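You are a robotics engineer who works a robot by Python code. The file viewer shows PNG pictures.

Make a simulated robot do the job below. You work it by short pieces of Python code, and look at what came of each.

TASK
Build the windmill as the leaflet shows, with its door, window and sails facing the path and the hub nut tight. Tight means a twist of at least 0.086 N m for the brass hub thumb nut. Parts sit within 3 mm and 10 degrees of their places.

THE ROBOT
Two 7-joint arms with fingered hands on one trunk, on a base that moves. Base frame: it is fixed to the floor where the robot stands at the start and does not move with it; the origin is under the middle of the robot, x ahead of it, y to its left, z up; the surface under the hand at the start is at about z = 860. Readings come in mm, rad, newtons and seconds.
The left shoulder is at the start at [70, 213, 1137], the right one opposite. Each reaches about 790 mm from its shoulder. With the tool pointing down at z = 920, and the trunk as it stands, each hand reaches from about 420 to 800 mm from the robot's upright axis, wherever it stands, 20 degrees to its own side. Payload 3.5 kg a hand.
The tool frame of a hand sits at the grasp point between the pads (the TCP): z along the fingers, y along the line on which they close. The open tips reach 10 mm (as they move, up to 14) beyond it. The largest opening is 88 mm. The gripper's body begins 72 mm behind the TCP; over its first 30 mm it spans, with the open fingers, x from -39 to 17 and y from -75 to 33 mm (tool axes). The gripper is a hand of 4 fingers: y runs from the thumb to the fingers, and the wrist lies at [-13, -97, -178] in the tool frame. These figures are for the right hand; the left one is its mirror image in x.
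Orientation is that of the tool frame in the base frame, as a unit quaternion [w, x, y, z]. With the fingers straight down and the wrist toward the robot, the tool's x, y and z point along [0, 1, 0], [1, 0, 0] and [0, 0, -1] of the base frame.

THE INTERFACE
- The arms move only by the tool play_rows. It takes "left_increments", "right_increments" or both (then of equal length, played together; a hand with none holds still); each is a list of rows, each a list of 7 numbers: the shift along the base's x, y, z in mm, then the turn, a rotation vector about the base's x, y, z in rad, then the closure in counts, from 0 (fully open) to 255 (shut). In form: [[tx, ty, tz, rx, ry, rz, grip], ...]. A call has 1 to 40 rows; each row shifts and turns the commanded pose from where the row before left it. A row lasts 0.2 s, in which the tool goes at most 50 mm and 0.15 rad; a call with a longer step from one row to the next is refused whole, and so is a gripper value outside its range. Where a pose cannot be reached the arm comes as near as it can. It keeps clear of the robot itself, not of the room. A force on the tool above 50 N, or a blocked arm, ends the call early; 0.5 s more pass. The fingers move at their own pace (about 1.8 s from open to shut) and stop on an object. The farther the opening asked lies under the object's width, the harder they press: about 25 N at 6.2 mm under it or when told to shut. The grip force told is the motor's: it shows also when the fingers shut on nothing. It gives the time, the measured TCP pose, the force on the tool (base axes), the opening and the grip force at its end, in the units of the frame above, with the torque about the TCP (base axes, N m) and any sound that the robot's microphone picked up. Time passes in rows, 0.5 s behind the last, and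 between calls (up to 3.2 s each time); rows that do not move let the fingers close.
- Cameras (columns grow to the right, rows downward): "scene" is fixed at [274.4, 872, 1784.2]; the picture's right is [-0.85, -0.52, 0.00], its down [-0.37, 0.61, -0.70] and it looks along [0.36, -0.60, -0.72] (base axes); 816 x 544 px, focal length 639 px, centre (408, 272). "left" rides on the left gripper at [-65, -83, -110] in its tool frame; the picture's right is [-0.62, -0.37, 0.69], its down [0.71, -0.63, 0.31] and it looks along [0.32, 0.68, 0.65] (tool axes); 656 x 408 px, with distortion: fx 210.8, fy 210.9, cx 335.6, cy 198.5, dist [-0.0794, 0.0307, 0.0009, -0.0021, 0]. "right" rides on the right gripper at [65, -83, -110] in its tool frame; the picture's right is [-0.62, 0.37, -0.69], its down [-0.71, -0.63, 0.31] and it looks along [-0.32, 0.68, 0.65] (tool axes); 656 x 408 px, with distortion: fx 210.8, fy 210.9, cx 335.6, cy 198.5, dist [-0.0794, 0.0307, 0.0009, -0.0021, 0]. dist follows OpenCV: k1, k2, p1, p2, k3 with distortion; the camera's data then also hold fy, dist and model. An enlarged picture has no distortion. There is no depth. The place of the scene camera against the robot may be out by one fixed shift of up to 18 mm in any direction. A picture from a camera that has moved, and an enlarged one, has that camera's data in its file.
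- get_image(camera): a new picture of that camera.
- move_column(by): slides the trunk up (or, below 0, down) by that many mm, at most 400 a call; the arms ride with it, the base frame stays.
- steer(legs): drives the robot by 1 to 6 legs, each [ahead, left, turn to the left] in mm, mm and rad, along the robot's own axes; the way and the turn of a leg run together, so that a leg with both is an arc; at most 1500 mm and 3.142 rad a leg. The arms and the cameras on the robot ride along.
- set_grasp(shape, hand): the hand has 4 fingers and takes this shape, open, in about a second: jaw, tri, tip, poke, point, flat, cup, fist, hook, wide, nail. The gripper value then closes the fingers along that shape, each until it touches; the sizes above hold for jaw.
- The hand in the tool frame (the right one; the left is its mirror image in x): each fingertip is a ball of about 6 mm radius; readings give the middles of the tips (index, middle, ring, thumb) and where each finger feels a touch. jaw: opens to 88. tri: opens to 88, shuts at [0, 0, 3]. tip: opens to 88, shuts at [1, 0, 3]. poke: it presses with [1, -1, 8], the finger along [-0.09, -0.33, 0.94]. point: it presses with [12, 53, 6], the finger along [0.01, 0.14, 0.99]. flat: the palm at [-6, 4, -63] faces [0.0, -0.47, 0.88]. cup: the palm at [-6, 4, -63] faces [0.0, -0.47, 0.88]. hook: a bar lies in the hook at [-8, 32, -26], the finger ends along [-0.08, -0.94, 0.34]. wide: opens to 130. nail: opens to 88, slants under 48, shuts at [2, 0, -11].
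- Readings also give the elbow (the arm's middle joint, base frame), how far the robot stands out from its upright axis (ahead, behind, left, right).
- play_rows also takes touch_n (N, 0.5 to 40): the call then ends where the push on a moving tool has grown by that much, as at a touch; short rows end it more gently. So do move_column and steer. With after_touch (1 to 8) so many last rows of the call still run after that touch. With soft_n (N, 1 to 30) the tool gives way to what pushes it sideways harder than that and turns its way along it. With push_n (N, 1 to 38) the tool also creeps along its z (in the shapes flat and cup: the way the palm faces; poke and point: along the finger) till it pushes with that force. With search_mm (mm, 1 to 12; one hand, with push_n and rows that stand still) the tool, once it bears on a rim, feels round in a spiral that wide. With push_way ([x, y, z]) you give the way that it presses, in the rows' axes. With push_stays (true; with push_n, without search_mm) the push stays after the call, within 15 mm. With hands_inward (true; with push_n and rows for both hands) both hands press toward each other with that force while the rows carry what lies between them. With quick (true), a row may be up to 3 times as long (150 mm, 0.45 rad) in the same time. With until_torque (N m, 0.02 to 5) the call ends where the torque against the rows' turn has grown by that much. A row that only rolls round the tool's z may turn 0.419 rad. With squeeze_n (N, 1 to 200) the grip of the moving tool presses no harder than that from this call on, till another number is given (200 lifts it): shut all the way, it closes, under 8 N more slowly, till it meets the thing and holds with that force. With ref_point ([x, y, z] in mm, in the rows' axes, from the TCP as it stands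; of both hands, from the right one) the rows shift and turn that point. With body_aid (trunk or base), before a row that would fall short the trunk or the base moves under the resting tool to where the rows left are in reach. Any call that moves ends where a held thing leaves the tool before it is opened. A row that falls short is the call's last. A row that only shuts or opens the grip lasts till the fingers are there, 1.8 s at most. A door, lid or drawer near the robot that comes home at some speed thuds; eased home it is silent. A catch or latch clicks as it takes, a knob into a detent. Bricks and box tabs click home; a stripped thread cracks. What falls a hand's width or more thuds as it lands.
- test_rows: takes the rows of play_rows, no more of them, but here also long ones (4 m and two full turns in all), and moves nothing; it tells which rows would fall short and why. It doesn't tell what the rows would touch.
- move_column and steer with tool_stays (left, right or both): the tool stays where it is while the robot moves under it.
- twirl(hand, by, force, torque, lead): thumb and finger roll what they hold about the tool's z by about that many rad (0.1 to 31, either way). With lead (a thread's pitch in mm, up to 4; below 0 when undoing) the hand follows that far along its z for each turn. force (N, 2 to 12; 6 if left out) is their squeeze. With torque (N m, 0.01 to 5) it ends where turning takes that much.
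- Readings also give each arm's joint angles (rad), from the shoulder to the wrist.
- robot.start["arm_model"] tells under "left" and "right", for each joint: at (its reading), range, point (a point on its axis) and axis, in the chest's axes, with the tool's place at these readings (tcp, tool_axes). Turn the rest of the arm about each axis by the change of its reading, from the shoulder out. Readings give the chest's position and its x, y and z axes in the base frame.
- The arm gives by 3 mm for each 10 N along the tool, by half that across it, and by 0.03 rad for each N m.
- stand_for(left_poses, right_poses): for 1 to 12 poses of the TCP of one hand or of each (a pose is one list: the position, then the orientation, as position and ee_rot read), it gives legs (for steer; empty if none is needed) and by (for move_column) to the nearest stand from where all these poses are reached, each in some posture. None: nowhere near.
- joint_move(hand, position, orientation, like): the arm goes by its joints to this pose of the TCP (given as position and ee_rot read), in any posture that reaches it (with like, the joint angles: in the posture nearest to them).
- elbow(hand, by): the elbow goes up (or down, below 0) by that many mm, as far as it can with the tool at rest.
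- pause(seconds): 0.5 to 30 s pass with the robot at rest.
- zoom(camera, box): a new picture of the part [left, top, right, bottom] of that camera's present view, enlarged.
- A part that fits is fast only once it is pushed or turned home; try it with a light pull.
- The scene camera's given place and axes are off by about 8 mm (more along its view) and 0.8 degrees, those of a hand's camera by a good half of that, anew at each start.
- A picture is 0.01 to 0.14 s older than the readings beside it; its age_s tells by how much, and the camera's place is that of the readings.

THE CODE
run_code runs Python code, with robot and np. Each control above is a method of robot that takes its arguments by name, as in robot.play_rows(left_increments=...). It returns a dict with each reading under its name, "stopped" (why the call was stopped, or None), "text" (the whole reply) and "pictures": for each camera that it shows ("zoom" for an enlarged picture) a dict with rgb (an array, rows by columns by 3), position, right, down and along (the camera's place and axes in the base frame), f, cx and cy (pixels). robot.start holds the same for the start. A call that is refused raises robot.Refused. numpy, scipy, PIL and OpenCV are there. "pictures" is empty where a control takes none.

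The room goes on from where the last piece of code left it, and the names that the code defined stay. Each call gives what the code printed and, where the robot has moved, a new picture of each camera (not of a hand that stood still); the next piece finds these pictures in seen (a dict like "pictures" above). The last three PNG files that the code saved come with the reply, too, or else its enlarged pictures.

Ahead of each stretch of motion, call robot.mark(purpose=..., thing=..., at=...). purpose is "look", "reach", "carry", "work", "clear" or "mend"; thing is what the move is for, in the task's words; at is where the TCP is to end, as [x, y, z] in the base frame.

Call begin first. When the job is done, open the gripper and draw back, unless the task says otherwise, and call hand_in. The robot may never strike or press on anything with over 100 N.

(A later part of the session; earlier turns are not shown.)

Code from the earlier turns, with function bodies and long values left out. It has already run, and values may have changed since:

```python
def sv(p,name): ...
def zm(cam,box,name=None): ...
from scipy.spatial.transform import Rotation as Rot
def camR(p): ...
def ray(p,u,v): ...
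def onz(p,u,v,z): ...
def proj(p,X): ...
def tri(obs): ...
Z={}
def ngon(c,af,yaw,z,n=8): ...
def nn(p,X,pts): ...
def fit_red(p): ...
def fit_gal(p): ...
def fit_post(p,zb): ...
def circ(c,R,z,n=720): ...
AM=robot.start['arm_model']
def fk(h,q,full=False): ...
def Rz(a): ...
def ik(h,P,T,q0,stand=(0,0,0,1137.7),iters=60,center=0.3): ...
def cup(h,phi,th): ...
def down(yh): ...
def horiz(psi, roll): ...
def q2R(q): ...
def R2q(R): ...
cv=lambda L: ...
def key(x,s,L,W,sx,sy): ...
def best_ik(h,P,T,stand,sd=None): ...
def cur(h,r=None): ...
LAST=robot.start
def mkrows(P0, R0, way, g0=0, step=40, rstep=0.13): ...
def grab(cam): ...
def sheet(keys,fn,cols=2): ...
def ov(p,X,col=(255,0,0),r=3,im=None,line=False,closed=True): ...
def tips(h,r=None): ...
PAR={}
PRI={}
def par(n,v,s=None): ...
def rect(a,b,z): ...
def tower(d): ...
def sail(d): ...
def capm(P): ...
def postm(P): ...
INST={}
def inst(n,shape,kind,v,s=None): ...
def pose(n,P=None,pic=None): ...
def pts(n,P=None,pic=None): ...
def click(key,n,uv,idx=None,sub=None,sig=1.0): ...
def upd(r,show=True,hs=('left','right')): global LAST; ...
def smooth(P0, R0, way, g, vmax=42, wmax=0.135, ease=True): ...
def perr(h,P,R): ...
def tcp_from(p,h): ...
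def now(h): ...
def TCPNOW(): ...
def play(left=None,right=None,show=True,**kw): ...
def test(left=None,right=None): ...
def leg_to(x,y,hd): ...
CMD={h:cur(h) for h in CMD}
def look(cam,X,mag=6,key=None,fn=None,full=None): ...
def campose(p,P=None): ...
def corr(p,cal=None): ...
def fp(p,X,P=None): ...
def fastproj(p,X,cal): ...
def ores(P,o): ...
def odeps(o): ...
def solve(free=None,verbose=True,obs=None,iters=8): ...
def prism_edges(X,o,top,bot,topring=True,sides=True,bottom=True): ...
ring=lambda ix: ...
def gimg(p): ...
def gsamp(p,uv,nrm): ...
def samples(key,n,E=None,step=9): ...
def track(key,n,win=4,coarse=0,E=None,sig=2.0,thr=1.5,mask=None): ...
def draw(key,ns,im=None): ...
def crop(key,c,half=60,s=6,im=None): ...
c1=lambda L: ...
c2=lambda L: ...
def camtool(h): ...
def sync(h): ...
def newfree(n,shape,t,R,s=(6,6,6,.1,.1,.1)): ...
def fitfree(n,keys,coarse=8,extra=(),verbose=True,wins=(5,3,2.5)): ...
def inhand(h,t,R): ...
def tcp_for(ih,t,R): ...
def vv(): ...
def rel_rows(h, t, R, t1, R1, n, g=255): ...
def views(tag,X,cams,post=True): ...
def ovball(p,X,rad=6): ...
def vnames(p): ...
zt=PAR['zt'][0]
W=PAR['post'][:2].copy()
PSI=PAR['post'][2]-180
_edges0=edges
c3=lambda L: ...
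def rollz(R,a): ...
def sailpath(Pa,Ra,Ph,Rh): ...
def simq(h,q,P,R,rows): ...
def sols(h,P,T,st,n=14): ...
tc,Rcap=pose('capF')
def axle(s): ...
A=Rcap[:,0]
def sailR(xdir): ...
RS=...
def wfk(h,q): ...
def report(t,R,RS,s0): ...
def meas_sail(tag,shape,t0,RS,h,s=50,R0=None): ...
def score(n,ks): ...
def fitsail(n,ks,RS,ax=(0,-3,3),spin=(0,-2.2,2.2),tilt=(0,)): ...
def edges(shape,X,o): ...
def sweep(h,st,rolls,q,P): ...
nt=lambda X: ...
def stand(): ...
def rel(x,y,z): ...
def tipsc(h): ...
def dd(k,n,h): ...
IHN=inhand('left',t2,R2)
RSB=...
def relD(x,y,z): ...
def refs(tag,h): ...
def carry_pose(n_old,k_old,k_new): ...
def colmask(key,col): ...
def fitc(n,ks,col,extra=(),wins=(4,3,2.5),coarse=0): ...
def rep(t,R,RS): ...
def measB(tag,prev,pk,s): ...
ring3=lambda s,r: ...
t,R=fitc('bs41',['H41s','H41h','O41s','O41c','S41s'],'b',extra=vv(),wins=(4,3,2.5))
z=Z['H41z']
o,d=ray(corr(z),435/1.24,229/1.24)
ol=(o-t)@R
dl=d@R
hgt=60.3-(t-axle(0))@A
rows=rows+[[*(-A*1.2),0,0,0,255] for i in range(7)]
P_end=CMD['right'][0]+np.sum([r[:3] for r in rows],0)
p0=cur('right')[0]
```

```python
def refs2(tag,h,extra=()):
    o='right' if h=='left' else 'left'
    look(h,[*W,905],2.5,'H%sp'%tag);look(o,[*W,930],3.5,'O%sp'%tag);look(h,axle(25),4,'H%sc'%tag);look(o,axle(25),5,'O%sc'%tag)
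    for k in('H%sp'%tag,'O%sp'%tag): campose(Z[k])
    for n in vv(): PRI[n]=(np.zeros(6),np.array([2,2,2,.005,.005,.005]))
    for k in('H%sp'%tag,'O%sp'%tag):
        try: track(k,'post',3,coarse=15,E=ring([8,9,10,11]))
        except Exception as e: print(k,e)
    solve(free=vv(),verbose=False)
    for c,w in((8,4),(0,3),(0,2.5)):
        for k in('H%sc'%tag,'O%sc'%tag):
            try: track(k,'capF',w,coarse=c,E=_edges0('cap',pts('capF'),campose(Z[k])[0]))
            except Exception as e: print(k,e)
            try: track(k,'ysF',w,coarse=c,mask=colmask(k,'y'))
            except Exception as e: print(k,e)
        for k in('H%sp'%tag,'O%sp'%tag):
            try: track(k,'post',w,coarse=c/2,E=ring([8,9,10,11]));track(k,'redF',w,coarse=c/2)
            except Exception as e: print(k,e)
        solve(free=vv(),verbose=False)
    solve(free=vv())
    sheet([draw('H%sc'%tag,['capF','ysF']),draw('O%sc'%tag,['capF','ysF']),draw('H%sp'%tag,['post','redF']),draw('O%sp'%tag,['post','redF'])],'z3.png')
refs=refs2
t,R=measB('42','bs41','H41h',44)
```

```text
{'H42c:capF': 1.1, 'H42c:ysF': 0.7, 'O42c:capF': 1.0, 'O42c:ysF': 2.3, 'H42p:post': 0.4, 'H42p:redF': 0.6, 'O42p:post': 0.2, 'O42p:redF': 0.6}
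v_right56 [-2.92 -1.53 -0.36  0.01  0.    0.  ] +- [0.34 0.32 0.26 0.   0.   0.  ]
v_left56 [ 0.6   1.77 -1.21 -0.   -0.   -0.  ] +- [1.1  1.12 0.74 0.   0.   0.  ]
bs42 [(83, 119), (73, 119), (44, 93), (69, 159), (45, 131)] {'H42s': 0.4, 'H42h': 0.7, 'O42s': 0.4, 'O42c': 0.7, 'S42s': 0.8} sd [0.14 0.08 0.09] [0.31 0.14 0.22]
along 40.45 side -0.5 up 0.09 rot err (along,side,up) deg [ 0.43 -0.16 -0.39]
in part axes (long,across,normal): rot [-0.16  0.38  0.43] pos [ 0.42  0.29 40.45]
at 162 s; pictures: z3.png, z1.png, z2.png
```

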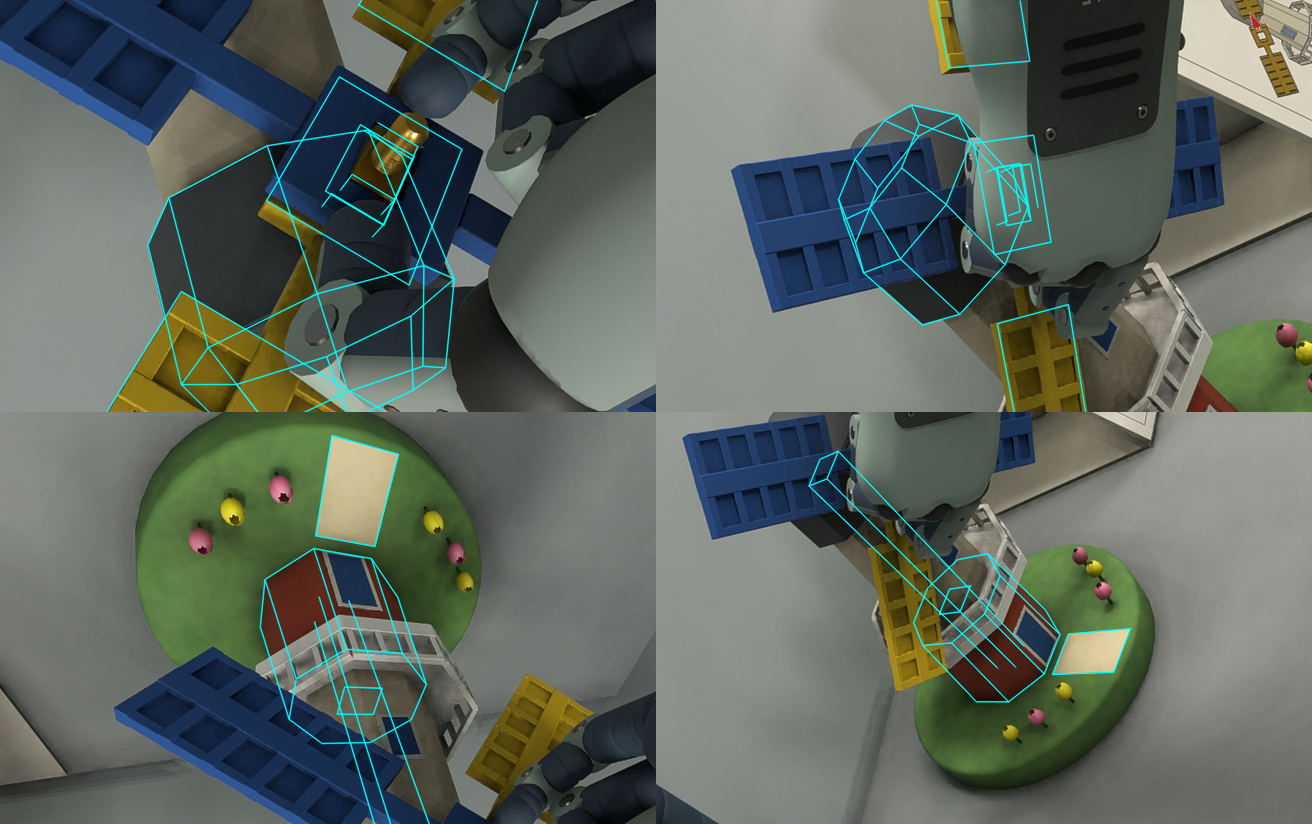

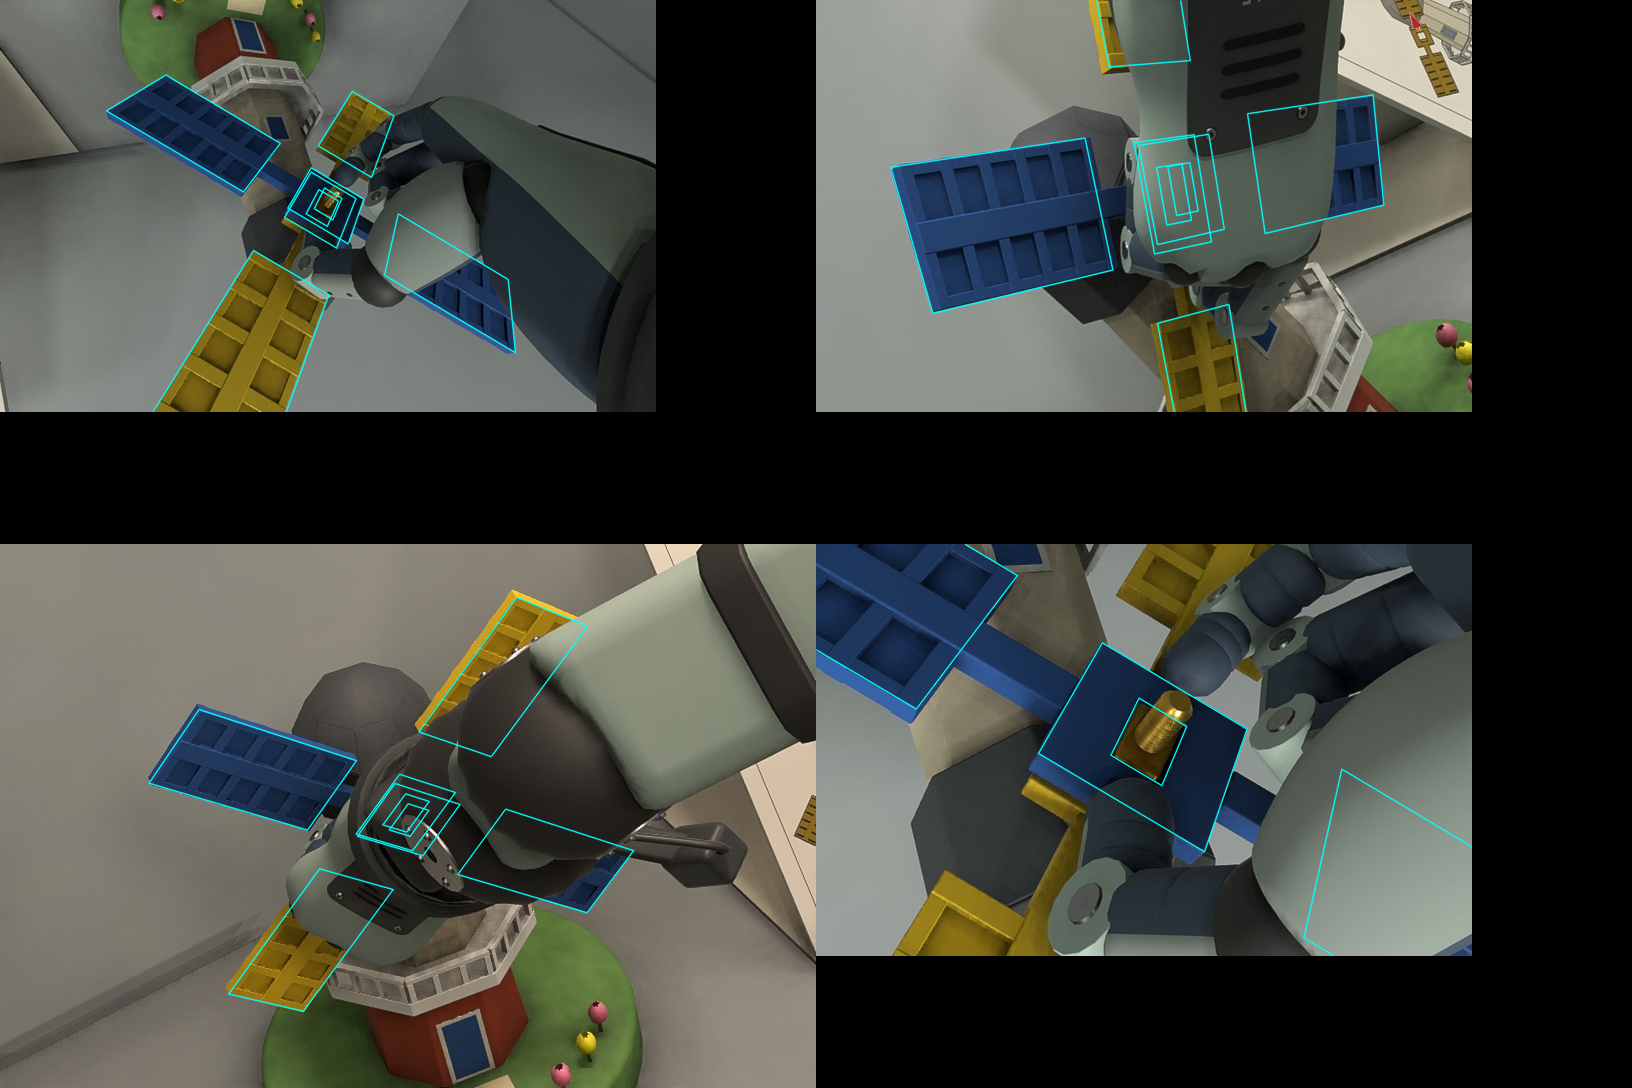

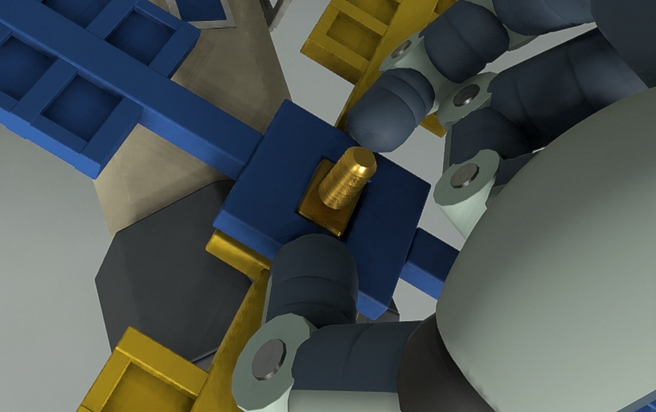

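```python
st=stand();print(st, LAST["right joints allow a turn about the tool's z of"], LAST['trunk travel left (down, up)'])
qL=np.array(LAST['left_joint angles']);print(qL, LAST['left_position'],LAST['left_fingertips'],LAST['left_touch'],LAST['left_gripper_width'],LAST['left_grip_force'])
print(LAST['text'])
Pn=axle(60.3+12.4)
def rollscan(st,q0,r0,step):
    q=np.array(q0);out=[]
    for ro in np.arange(r0,r0+np.sign(step)*400,step):
        q,e,m,Wp=ik('left',Pn,horiz(PSI,ro),q,st,iters=30)
        out.append((ro,e,m,q.copy(),Wp[3]))
        if e>3: break
    return out
for stp in(15,-15):
    for ro,e,m,q,el in rollscan(st,[1.81,0.95,1.08,2.05,0.14,0.3,2.61],-45,stp): print(ro,round(e,1),round(m,2),q,el.round())
```

```text
(296.5, 571.2, np.float64(-17.704395869542438), 1207.2) [2.618, -0.175] [-771.0, 69.0]
[ 2.23  1.11  1.26  1.8   1.12 -0.32 -1.44] [855.4, 673.8, 1118.6] [[-0.3, 15.1, 2.9], [7.2, -2.3, -49.2], [21.2, -4.2, -55.4], [-0.1, -19.4, 2.2]] [[-0.8, 12.3, 3.2], None, None, [-0.5, -15.0, 3.2]] 19.9 8.0
time: 162.0
left_position: [855.4, 673.8, 1118.6]
left_ee_rot: [-0.001, 0.961, 0.275, 0.0]
left_contact_force: [0.0, 0.2, -1.0]
left_wrist_torque: [-0.01, 0.0, 0.02]
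left_gripper_width: 19.9
left_grip_force: 8.0
left_shape: tip
left_fingertips: [[-0.3, 15.1, 2.9], [7.2, -2.3, -49.2], [21.2, -4.2, -55.4], [-0.1, -19.4, 2.2]]
left_touch: [[-0.8, 12.3, 3.2], -, -, [-0.5, -15.0, 3.2]]
left_joint angles: [2.229, 1.108, 1.265, 1.803, 1.117, -0.318, -1.436]
left_elbow: [627.2, 949.5, 1296.4]
right_position: [895.9, 384.3, 1060.2]
right_ee_rot: [0.396, -0.007, 0.811, -0.43]
right_contact_force: [0.4, -0.5, -0.2]
right_wrist_torque: [-0.01, -0.02, -0.03]
right_gripper_width: 22.1
right_grip_force: 4.7
right_shape: nail
right_fingertips: [[2.2, 16.8, -9.8], [-6.5, -2.2, -48.2], [-21.0, -4.2, -52.8], [0.6, -18.9, -10.9]]
right_touch: [[-1.7, 14.9, -6.6], -, -, [-2.2, -13.4, -4.7]]
right_joint angles: [2.213, -0.202, 0.761, 1.456, 0.737, 0.108, -2.028]
right_elbow: [550.4, 348.1, 1360.4]
right joints allow a turn about the tool's z of: [2.618, -0.175]
trunk travel left (down, up): [-771.0, 69.0]
robot x, y, heading: [296.5, 571.2, -0.309]
stands out: [630.0, 265.0, 537.0, 273.0]
chest position: [300.8, 571.5, 1207.2]
chest axes: [[0.9525, -0.3046, -0.0034], [0.3046, 0.9525, -0.0018], [0.0038, 0.0007, 1.0]]
-45 0.0 0.42 [1.4  0.65 1.65 1.88 0.46 0.53 2.58] [ 710.  825. 1169.]
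-30 0.0 0.49 [1.38 0.56 1.78 1.86 0.76 0.67 2.51] [ 714.  799. 1165.]
-15 0.0 0.46 [1.46 0.45 1.75 1.81 1.01 0.78 2.53] [ 720.  766. 1182.]
0 0.0 0.27 [1.6  0.32 1.6  1.75 1.19 0.82 2.62] [ 720.  728. 1217.]
15 0.0 0.17 [1.79 0.15 1.34 1.69 1.29 0.76 2.75] [ 706.  681. 1266.]
30 0.0 0.12 [ 1.92 -0.05  1.1   1.63  1.35  0.66  2.83] [ 678.  629. 1298.]
45 0.0 0.06 [ 1.97 -0.24  0.93  1.55  1.41  0.58  2.83] [ 649.  584. 1303.]
60 5.4 0.0 [ 1.97 -0.4   0.77  1.47  1.47  0.52  2.78] [ 623.  549. 1292.]
-45 0.0 0.42 [1.4  0.65 1.65 1.88 0.46 0.53 2.58] [ 710.  825. 1169.]
-60 0.0 0.45 [1.21 0.7  1.8  1.88 0.3  0.43 2.56] [ 696.  842. 1129.]
-75 0.0 0.4 [1.09 0.71 1.84 1.86 0.11 0.3  2.6 ] [ 684.  851. 1103.]
-90 0.0 0.33 [ 0.96  0.7   1.89  1.83 -0.06  0.18  2.67] [ 671.  852. 1077.]
-105 0.0 0.24 [ 0.83  0.65  1.97  1.78 -0.2   0.06  2.76] [ 656.  845. 1047.]
-120 0.0 0.16 [ 0.69  0.57  2.07  1.73 -0.3  -0.05  2.85] [ 636.  831. 1015.]
-135 0.0 0.07 [ 0.56  0.46  2.19  1.67 -0.37 -0.16  2.94] [611. 808. 984.]
-150 1.2 0.0 [ 0.43  0.3   2.35  1.62 -0.37 -0.26  3.  ] [577. 776. 954.]
-165 11.2 0.0 [ 0.29  0.09  2.57  1.59 -0.25 -0.36  3.  ] [531. 729. 932.]
at 162 s; pictures: none, as the robot has not moved
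```

```python
rng=np.random.default_rng(0);lo,hi=np.array(AM['left']['range']).T
for ro in range(-180,180,20):
    sols=[]
    for i in range(14):
        q,e,m,Wp=ik('left',Pn,horiz(PSI,ro),lo+(hi-lo)*rng.uniform(.15,.85,7),st,iters=50)
        if e<2: sols.append((m,q,Wp[3]))
    sols.sort(key=lambda s:-s[0]);keep=[]
    for s in sols:
        if all(np.abs(s[1]-k[1]).max()>1.0 for k in keep): keep.append(s)
    print(ro,[(round(m,2),q.round(1).tolist()) for m,q,el in keep[:3]])
```

```text
-180 [(np.float64(0.22), [0.7, 0.2, 1.7, 1.4, -1.2, -0.0, -2.6]), (np.float64(0.0), [1.8, -0.2, 0.4, 1.5, 0.3, 2.0, 0.0])]
-160 [(np.float64(0.23), [0.9, 0.4, 1.5, 1.4, -1.2, 0.1, -2.7]), (np.float64(0.02), [1.8, -0.3, 0.3, 1.6, 0.6, 2.0, 0.0])]
-140 [(np.float64(0.19), [1.2, 0.5, 1.1, 1.5, -1.2, 0.2, -2.8]), (np.float64(0.05), [1.8, -0.3, 0.1, 1.6, 0.9, 2.0, 0.1]), (np.float64(0.04), [0.5, 0.4, 2.2, 1.7, -0.4, -0.2, 3.0])]
-120 [(np.float64(0.18), [0.7, 0.6, 2.1, 1.7, -0.3, -0.1, 2.8]), (np.float64(0.12), [1.5, 0.4, 0.7, 1.6, -1.2, 0.3, -2.9])]
-100 [(np.float64(0.28), [0.9, 0.7, 2.0, 1.8, -0.1, 0.1, 2.7])]
-80 [(np.float64(0.38), [1.0, 0.7, 1.9, 1.8, 0.1, 0.3, 2.6]), (np.float64(0.19), [2.1, 0.0, 0.0, 1.8, -1.2, 0.6, -2.8])]
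-60 [(np.float64(0.46), [1.2, 0.7, 1.8, 1.9, 0.3, 0.4, 2.5]), (np.float64(0.24), [2.2, -0.1, -0.0, 1.8, -0.9, 0.6, -2.8])]
-40 [(np.float64(0.57), [1.2, 0.6, 2.0, 1.9, 0.7, 0.6, 2.4]), (np.float64(0.22), [2.3, -0.2, 0.1, 1.9, -0.5, 0.6, -2.8])]
-20 [(np.float64(0.51), [1.4, 0.5, 1.8, 1.8, 0.9, 0.8, 2.5]), (np.float64(0.17), [2.4, -0.2, 0.3, 1.9, -0.1, 0.5, -2.8])]
0 [(np.float64(0.33), [1.7, 0.3, 1.5, 1.8, 1.1, 0.8, 2.7])]
20 [(np.float64(0.39), [0.9, 0.2, 2.0, 1.8, -0.4, 1.6, 0.3]), (np.float64(0.17), [1.9, 0.1, 1.2, 1.7, 1.3, 0.7, 2.8])]
40 [(np.float64(0.29), [1.1, 0.2, 1.8, 1.7, -0.3, 1.7, 0.4]), (np.float64(0.08), [2.0, -0.2, 1.0, 1.6, 1.4, 0.6, 2.8])]
60 [(np.float64(0.19), [1.3, 0.2, 1.5, 1.7, -0.2, 1.8, 0.4])]
80 [(np.float64(0.12), [1.4, 0.2, 1.4, 1.6, 0.1, 1.9, 0.5])]
100 [(np.float64(0.06), [1.5, 0.1, 1.1, 1.6, 0.1, 1.9, 0.4])]
120 [(np.float64(0.02), [1.6, -0.0, 0.8, 1.5, -0.1, 2.0, 0.1])]
140 [(np.float64(0.15), [0.5, -0.1, 2.0, 1.3, -1.3, -0.0, -2.3]), (np.float64(0.0), [1.7, -0.1, 0.6, 1.5, -0.1, 2.0, 0.0])]
160 [(np.float64(0.19), [0.6, 0.1, 1.9, 1.3, -1.3, -0.1, -2.4])]
at 162 s; pictures: none, as the robot has not moved
```

```python
Rc_=np.array([A,Rcap[:,1],Rcap[:,2]]);ax=lambda X:(np.array(X)-axle(0))@Rc_.T
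Pr,Tr=cur('right')
# true tool pose from the corrected camera
zc=Z['H42h'];oc,Rcm=campose(zc);P_=dict(PAR);P_['v_right56']=np.zeros(6);o0,R0c=campose(zc,P_);M=Rcm@R0c.T
tips=oc+(Pr+np.array(LAST['right_fingertips'])@Tr.T-o0)@M.T;print('tips',ax(tips).round(1),'tool z',Rc_@Tr[:,2])
Pp=np.array([775,190,1130.]);Tp=cup('right',108,62);cam=Pp+Tp@[65,-83,-110];d=axle(65)-cam;print('cam',ax(cam),np.linalg.norm(d),np.degrees(np.arccos((Tp@[-.32,.68,.65])@d/np.linalg.norm(d))))
R0=-110
Tn=horiz(PSI,R0);Pt=axle(60.3+14)-Tn@IHN[0]
q1,e,m,Wp=ik('left',Pt,Tn,[0.8,0.63,2.0,1.77,-0.23,0.03,2.79],st);print(q1,e,m)
for a in np.linspace(0,1,11):
    q=qL+(q1-qL)*a;P,T=wfk('left',q);print(round(a,1),P.round(),ax(P).round(),(Rc_@T[:,2]).round(2))
```

```text
tips [[ 53.  -11.8 -14.9]
 [ 83.4 -14.6  16.4]
 [ 81.3 -23.7  28.5]
 [ 52.3  12.4  11.4]] tool z [-0.9   0.28 -0.32]
cam [112.27 286.55 193.61] 349.0403267798181 27.474633787739556
[ 0.78  0.67  1.97  1.83 -0.28  0.05  2.79] 4.0188109437316914e-13 0.2117178889726996
0.0 [ 847.  675. 1124.] [ 227. -229.   63.] [-0.   -0.01 -1.  ]
0.1 [ 846.  618. 1112.] [ 200. -179.   51.] [ 0.04  0.27 -0.96]
0.2 [ 841.  562. 1107.] [ 177. -128.   45.] [ 0.05  0.57 -0.82]
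0.3 [ 835.  510. 1106.] [157. -80.  45.] [ 0.01  0.81 -0.58]
0.4 [ 831.  466. 1111.] [139. -40.  49.] [-0.09  0.96 -0.27]
0.5 [ 830.  433. 1116.] [123. -11.  54.] [-0.24  0.97  0.07]
0.6 [ 834.  411. 1119.] [109.   7.  56.] [-0.44  0.83  0.34]
0.7 [ 841.  399. 1115.] [97. 14. 53.] [-0.65  0.59  0.47]
0.8 [ 849.  396. 1105.] [89. 13. 42.] [-0.84  0.32  0.44]
0.9 [ 854.  399. 1087.] [85.  8. 25.] [-0.96  0.11  0.26]
1.0 [ 857.  406. 1066.] [87. -0.  3.] [-1.    0.01 -0.  ]
at 162 s; pictures: none, as the robot has not moved
```

```python
def handballs(h,P,T):
    s=1 if h=='right' else -1
    B=[([0,0,0],22),([-10*s,15,-40],40),([-10*s,-25,-50],30),([-11*s,-20,-90],55),([65*s,-83,-110],32),([30*s,-90,-135],25),([-13*s,-60,-135],50),([-13*s,-97,-178],55)]
    return [(P+T@np.array(c,float),r) for c,r in B]
def wind_d(X):
    a=ax(X);rr=np.hypot(a[1],a[2]);d1=np.hypot(max(abs(a[0]-41)-6,0),max(rr-107,0))
    d2=np.hypot(max(np.linalg.norm(X[:2]-W)-48,0),max(X[2]-1095,0));d3=np.hypot(max(np.linalg.norm(X[:2]-W)-80,0),max(X[2]-905,0))
    return min(d1,d2,d3,X[2]-zt)
def path_left(R0,stand_off=14,n=30,out=45):
    Tn=horiz(PSI,R0);Pt=axle(60.3+stand_off)-Tn@IHN[0]
    q1,e,m,Wp=ik('left',Pt,Tn,[0.8,0.63,2.0,1.77,-0.23,0.03,2.79],st)
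    P0,T0=CMD['left'];q0,_,_,_=ik('left',P0,T0,qL,st,center=0,iters=15)
    while True:
        w=np.ones(n);w[0]=w[-1]=.5;w[-2]=.8;al=np.r_[0,np.cumsum(w)]/w.sum();L=[]
        for a in al:
            P,T=wfk('left',q0+(q1-q0)*a);L.append((P+A*out*np.sin(np.pi*a**1.5),T))
        rows=[[*map(float,L[i+1][0]-L[i][0]),*map(float,Rot.from_matrix(L[i+1][1]@L[i][1].T).as_rotvec()),255] for i in range(n)]
        if np.linalg.norm(np.array(rows)[:,3:6],axis=1).max()<.148: return rows,L
        n+=1
rowsL,LL=path_left(-110,n=20);print(len(rowsL))
print([round(min(wind_d(c)-r for c,r in handballs('left',P,T))) for P,T in LL])
S=simq('left',qL,*CMD['left'],rowsL);print([round(s[4],2) for s in S],S[-1][2])
test(left=rowsL)
P0,T0=CMD['right']
rowsR=smooth(P0,T0,[(P0+A*45,T0),(P0+A*95+[0,-45,25],Rot.from_rotvec(.25*Rot.from_matrix(Tp@T0.T).as_rotvec()).as_matrix()@T0),(Pp,Tp)],146)
S2=simq('right',np.array(LAST['right_joint angles']),P0,T0,rowsR)
print([round(min(wind_d(c)-r for c,r in handballs('right',s[0],s[1]))) for s in S2],[round(s[4],2) for s in S2],S2[-1][2])
print('hand-hand',[round(min(np.linalg.norm(c-c2)-r-r2 for c,r in handballs('left',*LL[i+1]) for c2,r2 in handballs('right',*S2[min(i,len(S2)-1)][:2]))) for i in range(len(rowsL))])
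test(right=rowsR)
```

```text
40
[171, 165, 153, 143, 132, 123, 113, 105, 97, 91, 85, 81, 77, 75, 75, 75, 76, 77, 78, 79, 80, 81, 82, 83, 81, 78, 75, 72, 68, 64, 60, 56, 51, 47, 42, 37, 32, 27, 22, 19, 17]
[np.float64(0.44), np.float64(0.49), np.float64(0.53), np.float64(0.57), np.float64(0.61), np.float64(0.64), np.float64(0.68), np.float64(0.67), np.float64(0.66), np.float64(0.65), np.float64(0.63), np.float64(0.62), np.float64(0.61), np.float64(0.59), np.float64(0.58), np.float64(0.57), np.float64(0.56), np.float64(0.55), np.float64(0.54), np.float64(0.53), np.float64(0.52), np.float64(0.52), np.float64(0.51), np.float64(0.51), np.float64(0.51), np.float64(0.51), np.float64(0.51), np.float64(0.52), np.float64(0.53), np.float64(0.54), np.float64(0.55), np.float64(0.56), np.float64(0.57), np.float64(0.59), np.float64(0.59), np.float64(0.5), np.float64(0.41), np.float64(0.32), np.float64(0.25), np.float64(0.21)] [ 0.79  0.68  1.95  1.83 -0.29  0.05  2.8 ]
left 40 left hand would fall short: row 21, 22, 23, 24, 25, 26 (row 21: the arm would meet the other arm; short by 5.0 mm and 0.105 rad; another posture of the arm reaches the last pose; with body_aid the robot looks for a place from which the rows are in reach)
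[-3, 22, 33, 40, 43, 42, 38, 32, 26, 19, 12, 12, 20, 33, 52, 73, 96, 109] [np.float64(0.26), np.float64(0.3), np.float64(0.35), np.float64(0.4), np.float64(0.45), np.float64(0.51), np.float64(0.57), np.float64(0.59), np.float64(0.61), np.float64(0.63), np.float64(0.64), np.float64(0.66), np.float64(0.67), np.float64(0.68), np.float64(0.7), np.float64(0.72), np.float64(0.74), np.float64(0.76)] [ 2.12  0.75  0.99  1.21  0.71 -0.89 -1.14]
hand-hand [124, 114, 110, 109, 110, 113, 118, 120, 124, 131, 140, 150, 163, 177, 193, 210, 226, 231, 224, 218, 212, 206, 202, 198, 194, 192, 189, 187, 186, 185, 182, 179, 176, 174, 172, 171, 171, 172, 173, 174]
right 18 every row is in reach
at 162 s; pictures: scene
```

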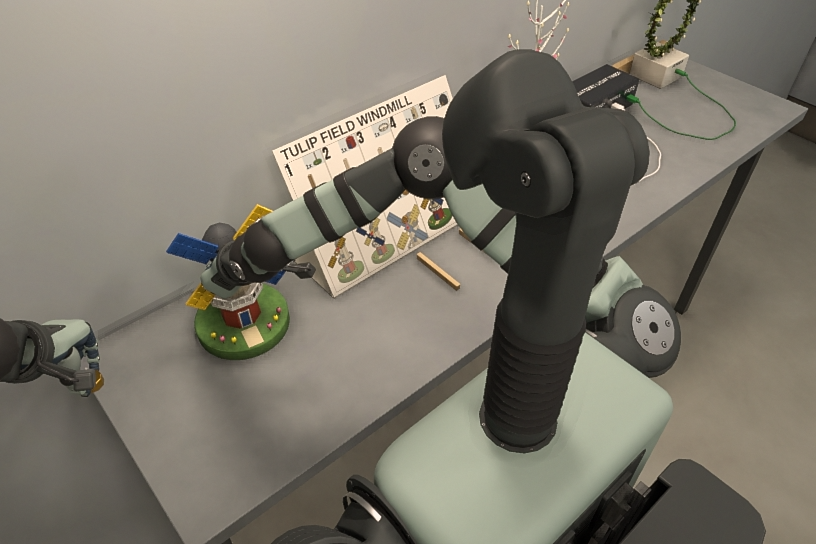

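```python
sl=lambda a:Rot.from_rotvec(a*Rot.from_matrix(Tp@T0.T).as_rotvec()).as_matrix()@T0
rowsR=smooth(P0,T0,[(P0+A*50,T0),(P0+A*115+[-5,-60,25],sl(.25)),(Pp+[-25,45,-10],sl(.7)),(Pp,Tp)],146)
S2=simq('right',np.array(LAST['right_joint angles']),P0,T0,rowsR)
print([round(min(wind_d(c)-r for c,r in handballs('right',s[0],s[1]))) for s in S2],S2[-1][2])
print('leaflet corner',[round(min(np.linalg.norm(c-[967,177,1125])-r for c,r in handballs('right',s[0],s[1]))) for s in S2])
print('hand-hand',[round(min(np.linalg.norm(c-c2)-r-r2 for c,r in handballs('left',*LL[i+1]) for c2,r2 in handballs('right',*S2[min(i,len(S2)-1)][:2]))) for i in range(len(rowsL))])
rr=rowsR+[[0,0,0,0,0,0,146]]*(40-len(rowsR))
r=robot.test_rows(left_increments=rowsL,right_increments=rr);print(r['text'][:600])
```

```text
[-3, 27, 43, 53, 59, 60, 55, 47, 39, 39, 48, 60, 72, 82, 92, 100, 106, 109] [ 2.12  0.75  1.    1.2   0.71 -0.88 -1.14]
leaflet corner [226, 246, 251, 251, 250, 247, 241, 226, 210, 196, 184, 175, 168, 161, 154, 146, 138, 133]
hand-hand [124, 113, 113, 116, 122, 129, 137, 149, 165, 182, 199, 212, 221, 227, 232, 237, 237, 231, 224, 218, 212, 206, 202, 198, 194, 192, 189, 187, 186, 185, 182, 179, 176, 174, 172, 171, 171, 172, 173, 174]
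every row is in reach
left fingertips at the last pose, as now bent (base frame): [[853.0, 394.0, 1070.0], [817.0, 436.0, 1071.0], [815.0, 445.0, 1083.0], [868.0, 422.0, 1058.0]]
right fingertips at the last pose, as now bent (base frame): [[792.0, 193.0, 1139.0], [782.0, 163.0, 1168.0], [784.0, 148.0, 1167.0], [758.0, 181.0, 1139.0]]
at 162 s; pictures: scene
```

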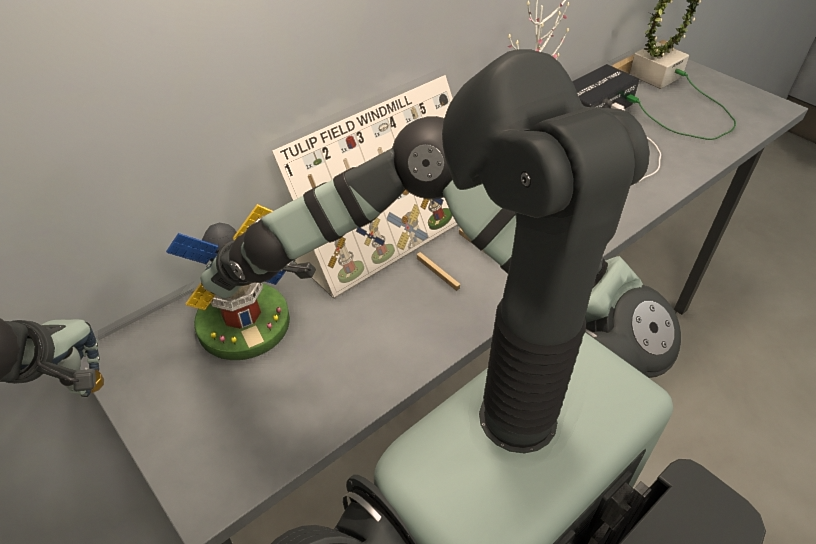

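```python
def roll_rows(P,T,c,ang,n,g=255,adv=0):
    # turn the tool about the axle direction through point c
    rows=[];dR=Rot.from_rotvec(-A*ang/n).as_matrix()
    for i in range(n):
        P1=c+dR@(P-c);rows.append([*map(float,P1-P-A*adv/n),*map(float,-A*ang/n),g]);P=P1
    return rows
sub=LL[::2];rc=[[*map(float,sub[i+1][0]-sub[i][0]),*map(float,Rot.from_matrix(sub[i+1][1]@sub[i][1].T).as_rotvec()),255] for i in range(len(sub)-1)]
rc+=[[*(-A*14),0,0,0,255]]+roll_rows(LL[-1][0]-A*14,LL[-1][1],axle(60),np.radians(160),16)
rr=rowsR+[[0,0,0,0,0,0,146]]*(len(rc)-len(rowsR))
print(len(rc),robot.test_rows(left_increments=rc,right_increments=rr)['text'][:400])
robot.mark(purpose='clear',thing='blue sail',at=list(map(float,Pp)))
r=play(right=[[0,0,0,0,0,0,146]])
print(LAST['right_fingertips'],LAST['right_touch'])
look('right',axle(44),3,'H43h');look('left',axle(44),4,'O43s')
sheet([Z['H43h']['rgb'],draw('O43s',['bs42','ysF'])],'z1.png')
```

```text
37 every row is in reach
left fingertips at the last pose, as now bent (base frame): [[876.0, 408.0, 1049.0], [823.0, 418.0, 1055.0], [812.0, 411.0, 1045.0], [863.0, 386.0, 1071.0]]
right fingertips at the last pose, as now bent (base frame): [[792.0, 193.0, 1139.0], [782.0, 163.0, 1168.0], [784.0, 148.0, 1167.0], [758.0, 181.0, 1139.0]]
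t 163.5 stopped: None
right [ 895.7  384.3 1060.3] F [-0.2, -0.2, -0.5] T [-0.03, -0.01, 0.0] w 36.9 g 0.0 q [ 2.21 -0.2   0.76  1.46  0.74  0.11 -2.03]
  err right [ 1.5  -1.54  0.83] [ 0.1   0.01 -0.08]
Traceback (most recent call last):
  File "code112", line 13, in <module>
    print(LAST['right_fingertips'],LAST['right_touch'])
                                   ~~~~^^^^^^^^^^^^^^^
KeyError: 'right_touch'
at 164 s; pictures: scene, right
```

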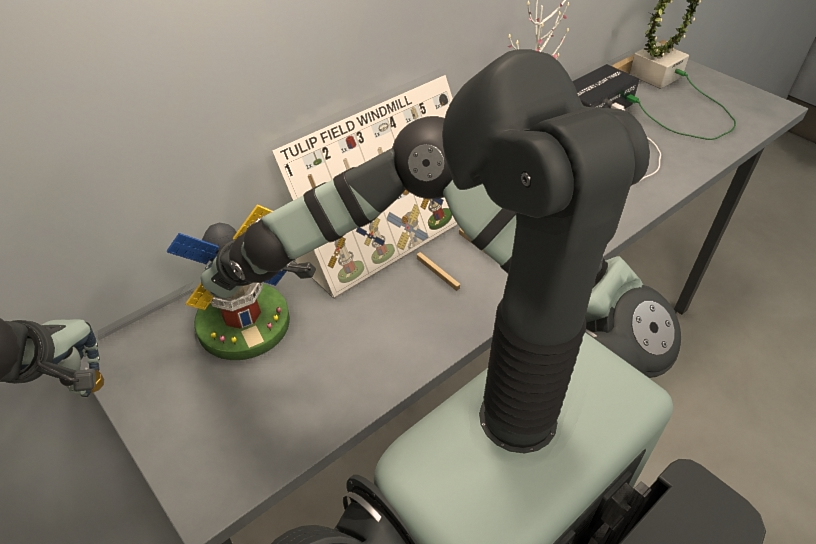

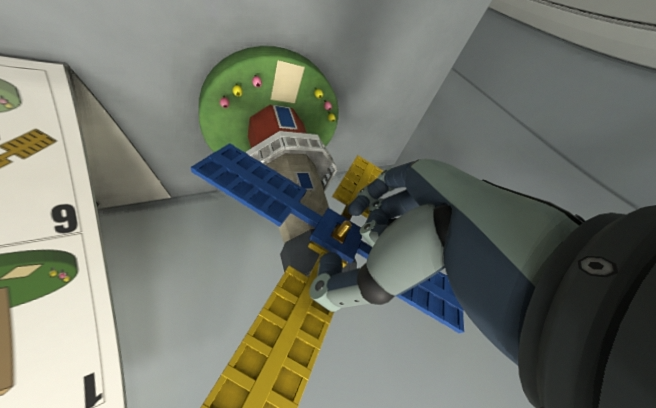

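```python
robot.mark(purpose='carry',thing='brass hub thumb nut',at=list(map(float,LL[-1][0])))
r=play(left=rowsL,right=rowsR)
print(r.get("left joints allow a turn about the tool's z of"))
```

```text
t 172.6 stopped: None
left [ 858.6  407.6 1065.9] F [0.2, 0.0, -0.7] T [0.0, 0.0, -0.01] w 19.9 g 7.8 q [ 0.82  0.7   1.9   1.87 -0.33  0.07  2.8 ]
right [ 773.8  190.8 1130.8] F [-0.2, -0.1, 0.1] T [-0.01, -0.03, 0.02] w 36.9 g 0.1 q [ 2.12  0.79  1.06  1.26  0.77 -0.84 -1.16]
  err left [-1.54 -1.38 -0.3 ] [-0.24  0.18 -0.24]
  touch [[0.0, 11.8, 3.6], None, None, [-0.8, -15.3, 3.4]]
  err right [ 1.2 -0.8 -0.8] [-0.19  0.1   0.01]
[2.793, -0.873]
at 173 s; pictures: scene, right, left
```

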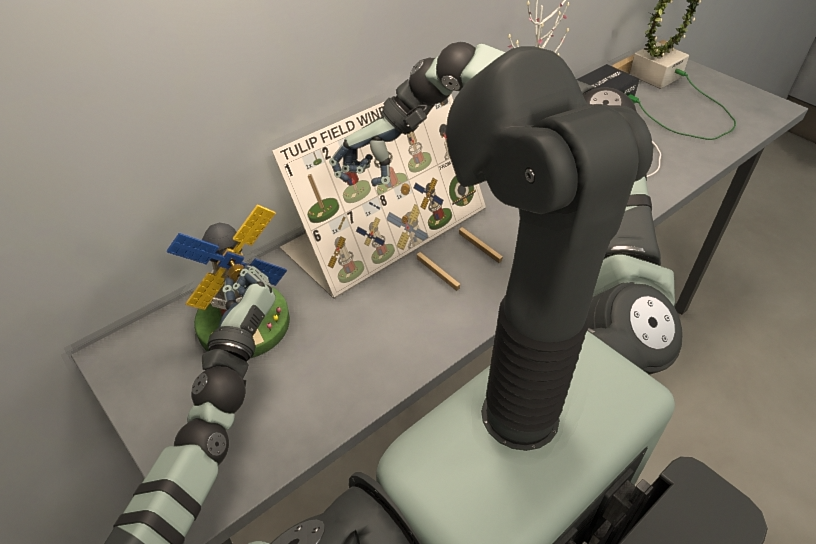

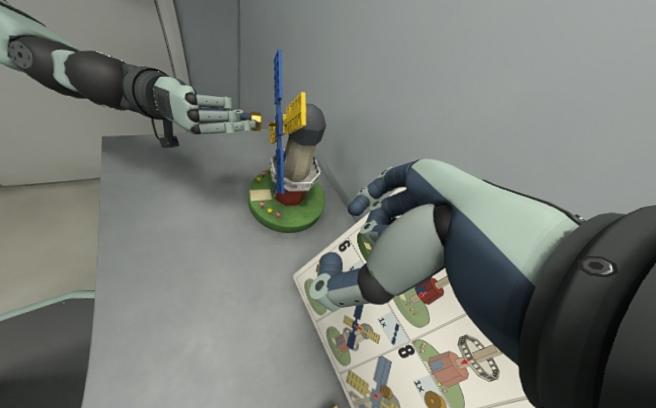

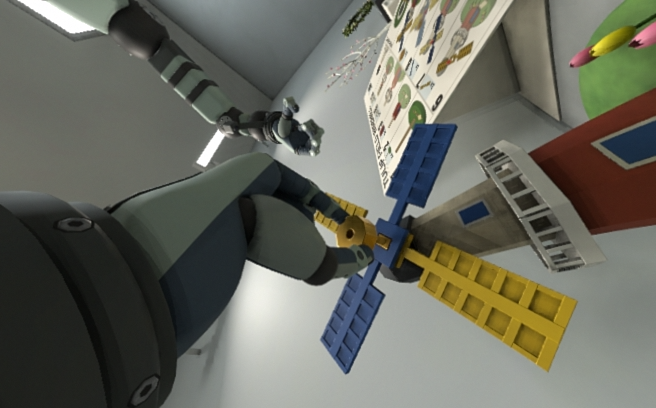

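```python
look('left',axle(70),6,'H44n');look('right',axle(62),10,'O44n');look('scene',axle(65),12,'S44n')
look('left',axle(42),1.6,'H44s');look('right',[*W,1000],2.6,'O44s');look('right',axle(30),6,'O44c');look('right',[*W,900],5,'O44p');look('scene',axle(44),4,'S44s')
sheet([Z['H44n']['rgb'],Z['O44n']['rgb'],Z['S44n']['rgb'],Z['O44c']['rgb']],'z1.png')
sheet([draw('H44s',['bs42','ysF','utF','capF']),draw('O44s',['bs42','ysF','utF','capF','redF']),draw('S44s',['bs42','ysF']),draw('O44p',['post','redF'])],'z2.png')
print(vv())
```

```text
['v_left58', 'v_right58']
at 173 s; pictures: z1.png, z2.png
```

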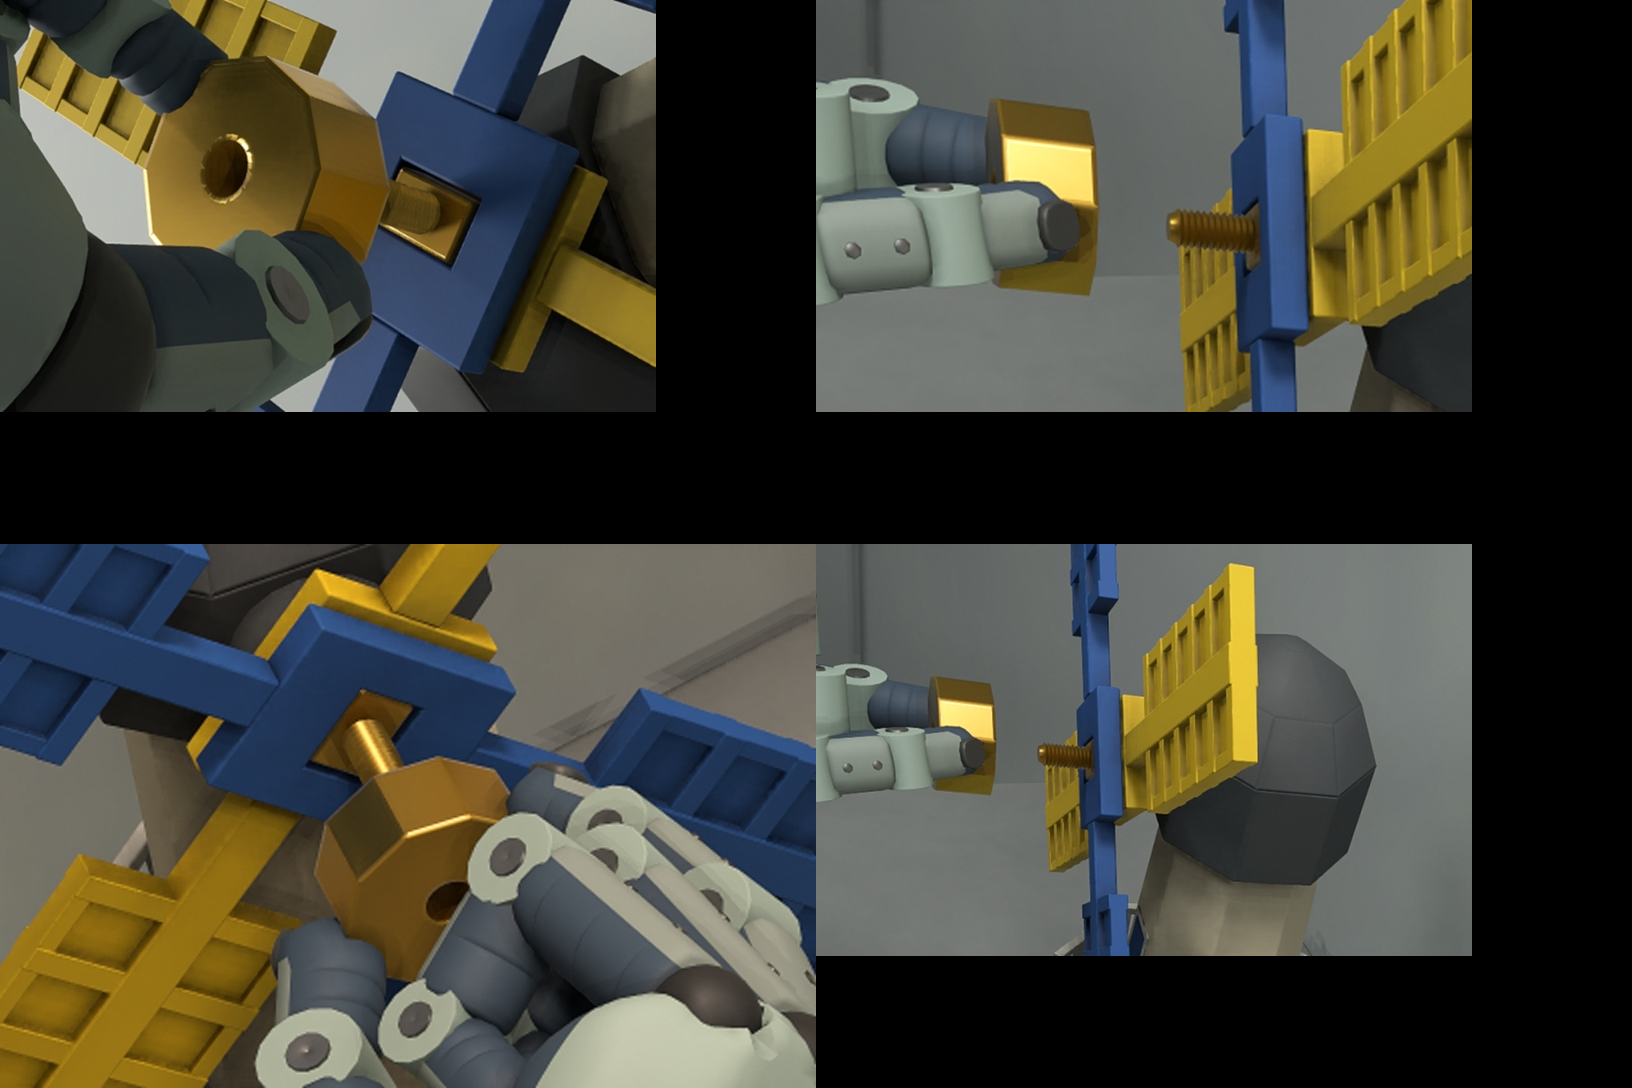

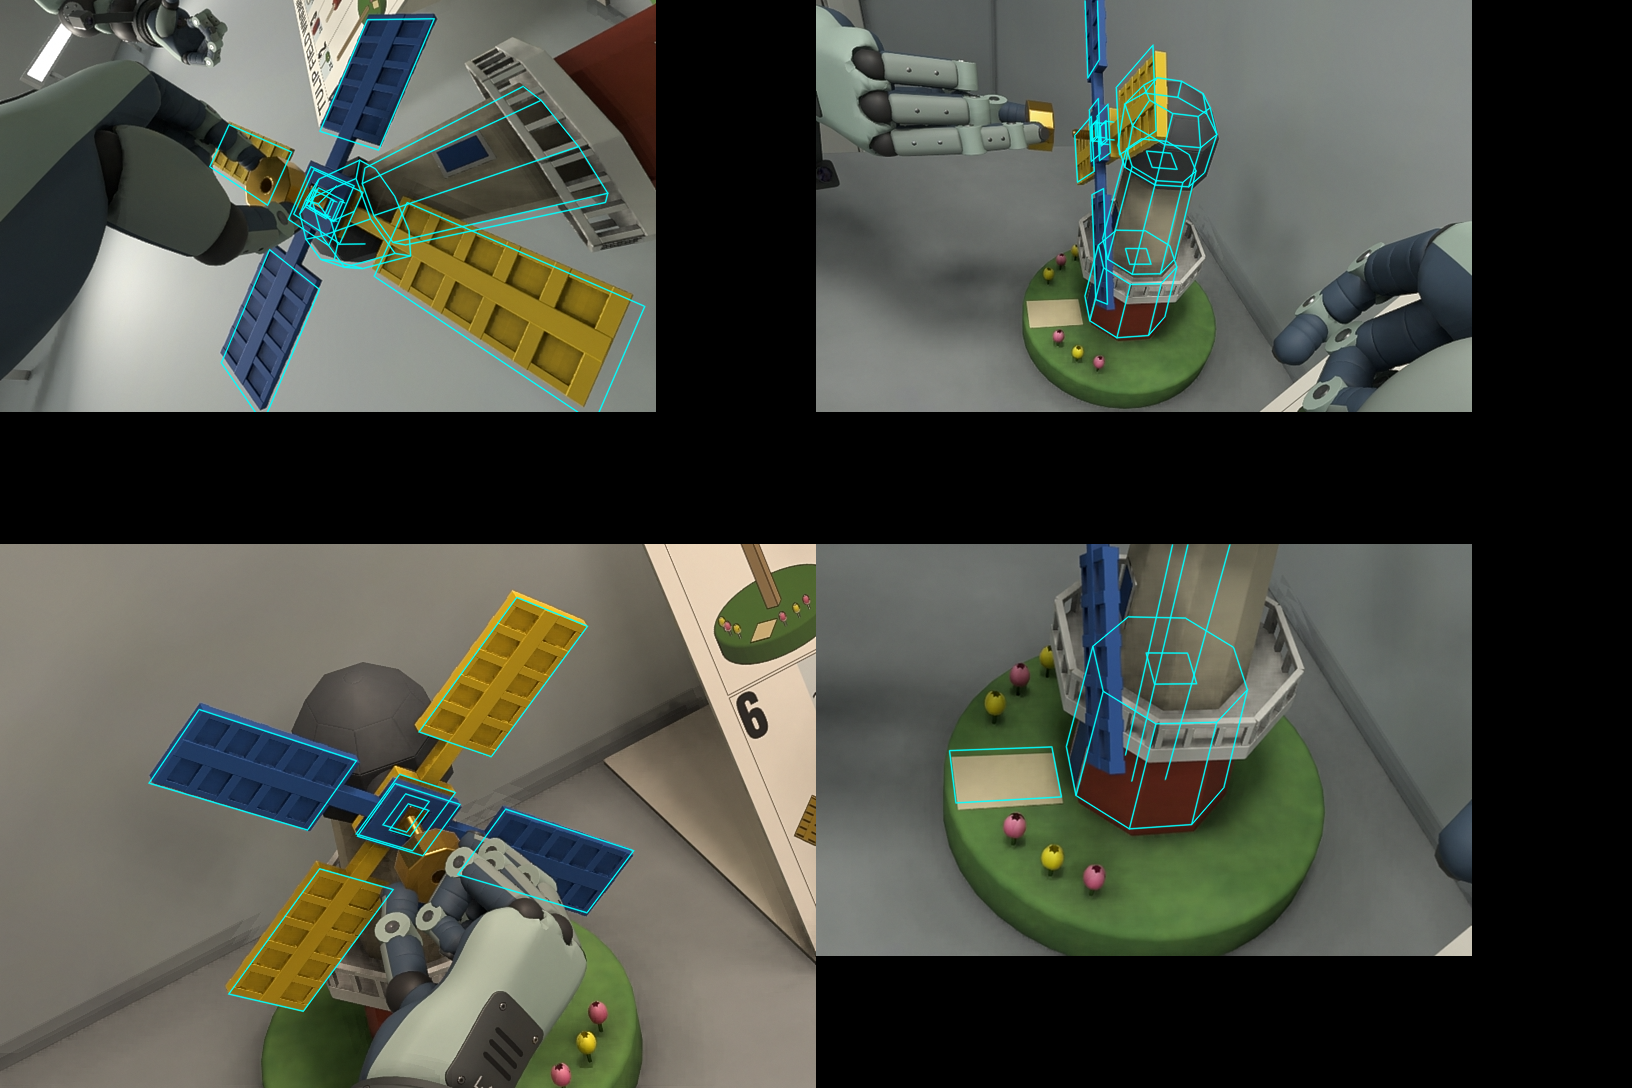

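```python
for n in vv(): PRI[n]=(np.zeros(6),np.array([2,2,2,.005,.005,.005]))
look('left',[*W,960],2.0,'H44t')
t,R=pose('bs42');newfree('bsF','bs',t,R,s=(1,1,1,.02,.02,.02));t,R=pose('ysF');newfree('ysG',INST['ysF'][0],t,R,s=(1,1,1,.02,.02,.02))
fitc('bsF',['S44s'],'b',wins=(3,2.5));fitc('ysG',['S44s'],'y',wins=(3,2.5))
click('O44n','capF',[[355,226.5]],idx=[25],sig=1.5)
for c,w in((8,5),(4,4),(0,3),(0,2.5)):
    track('O44p','post',w,coarse=c,E=ring([8,9,10,11]));track('O44p','redF',w,coarse=c)
    track('O44c','capF',w,coarse=c,E=_edges0('cap',pts('capF'),campose(Z['O44c'])[0]))
    for k in('H44s','O44c','O44s'):
        track(k,'bsF',w,coarse=c,mask=colmask(k,'b'));track(k,'ysG',w,coarse=c,mask=colmask(k,'y'))
    if c<5:
        track('H44n','bsF',w+2,coarse=c,mask=colmask('H44n','b'));track('H44t','redF',w,coarse=c);track('H44t','utF',w,coarse=c)
    solve(free=vv()+(['bsF','ysG'] if c<5 else []),verbose=False)
solve(free=vv()+['bsF','ysG'],verbose=vv())
rep(*pose('bsF'),RSB);rep(*pose('ysG'),RS)
t,R=carry_pose('nut38','L38nut','H44n');newfree('nut44','nut',t,R,s=(3,3,3,.15,.15,.15))
sheet([draw('H44n',['nut44','bsF']),draw('O44n',['nut44','bsF']),draw('S44n',['nut44','bsF']),draw('O44c',['capF','ysG','bsF'])],'z1.png')
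sheet([draw('H44s',['bsF','ysG','utF','capF']),draw('H44t',['utF','redF']),draw('O44s',['bsF','ysG','utF','capF','redF']),draw('O44p',['post','redF'])],'z2.png')
```

```text
bsF [(86, 130)] {'S44s': 0.8} sd [0.58 0.48 0.68] [0.56 0.31 0.35]
ysG [(90, 130)] {'S44s': 0.5} sd [0.58 0.47 0.67] [0.41 0.32 0.39]
{'S44s:bsF': 1.0, 'S44s:ysG': 0.9, 'O44n:capF': 6.7, 'O44p:post': 0.4, 'O44p:redF': 0.8, 'O44c:capF': 0.8, 'H44s:bsF': 1.2, 'H44s:ysG': 0.4, 'O44c:bsF': 1.0, 'O44c:ysG': 0.8, 'O44s:bsF': 0.7, 'O44s:ysG': 0.8, 'H44n:bsF': 2.2, 'H44t:redF': 0.5, 'H44t:utF': 0.7}
v_left58 [-0.69  1.57 -1.99 -0.    0.    0.  ] +- [0.42 0.51 0.33 0.   0.   0.  ]
v_right58 [-0.7  -4.67  2.64 -0.   -0.   -0.  ] +- [0.53 0.56 0.41 0.   0.   0.  ]
along 41.22 side 0.24 up -0.17 rot err (along,side,up) deg [ 0.31  0.06 -0.39]
in part axes (long,across,normal): rot [-0.32  0.23  0.31] pos [-0.29 -0.05 41.22]
along 35.77 side -0.33 up -0.78 rot err (along,side,up) deg [-0.3   0.08 -0.1 ]
in part axes (long,across,normal): rot [-0.01 -0.13 -0.3 ] pos [-0.78 -0.32 35.77]
at 173 s; pictures: z1.png, z2.png
```

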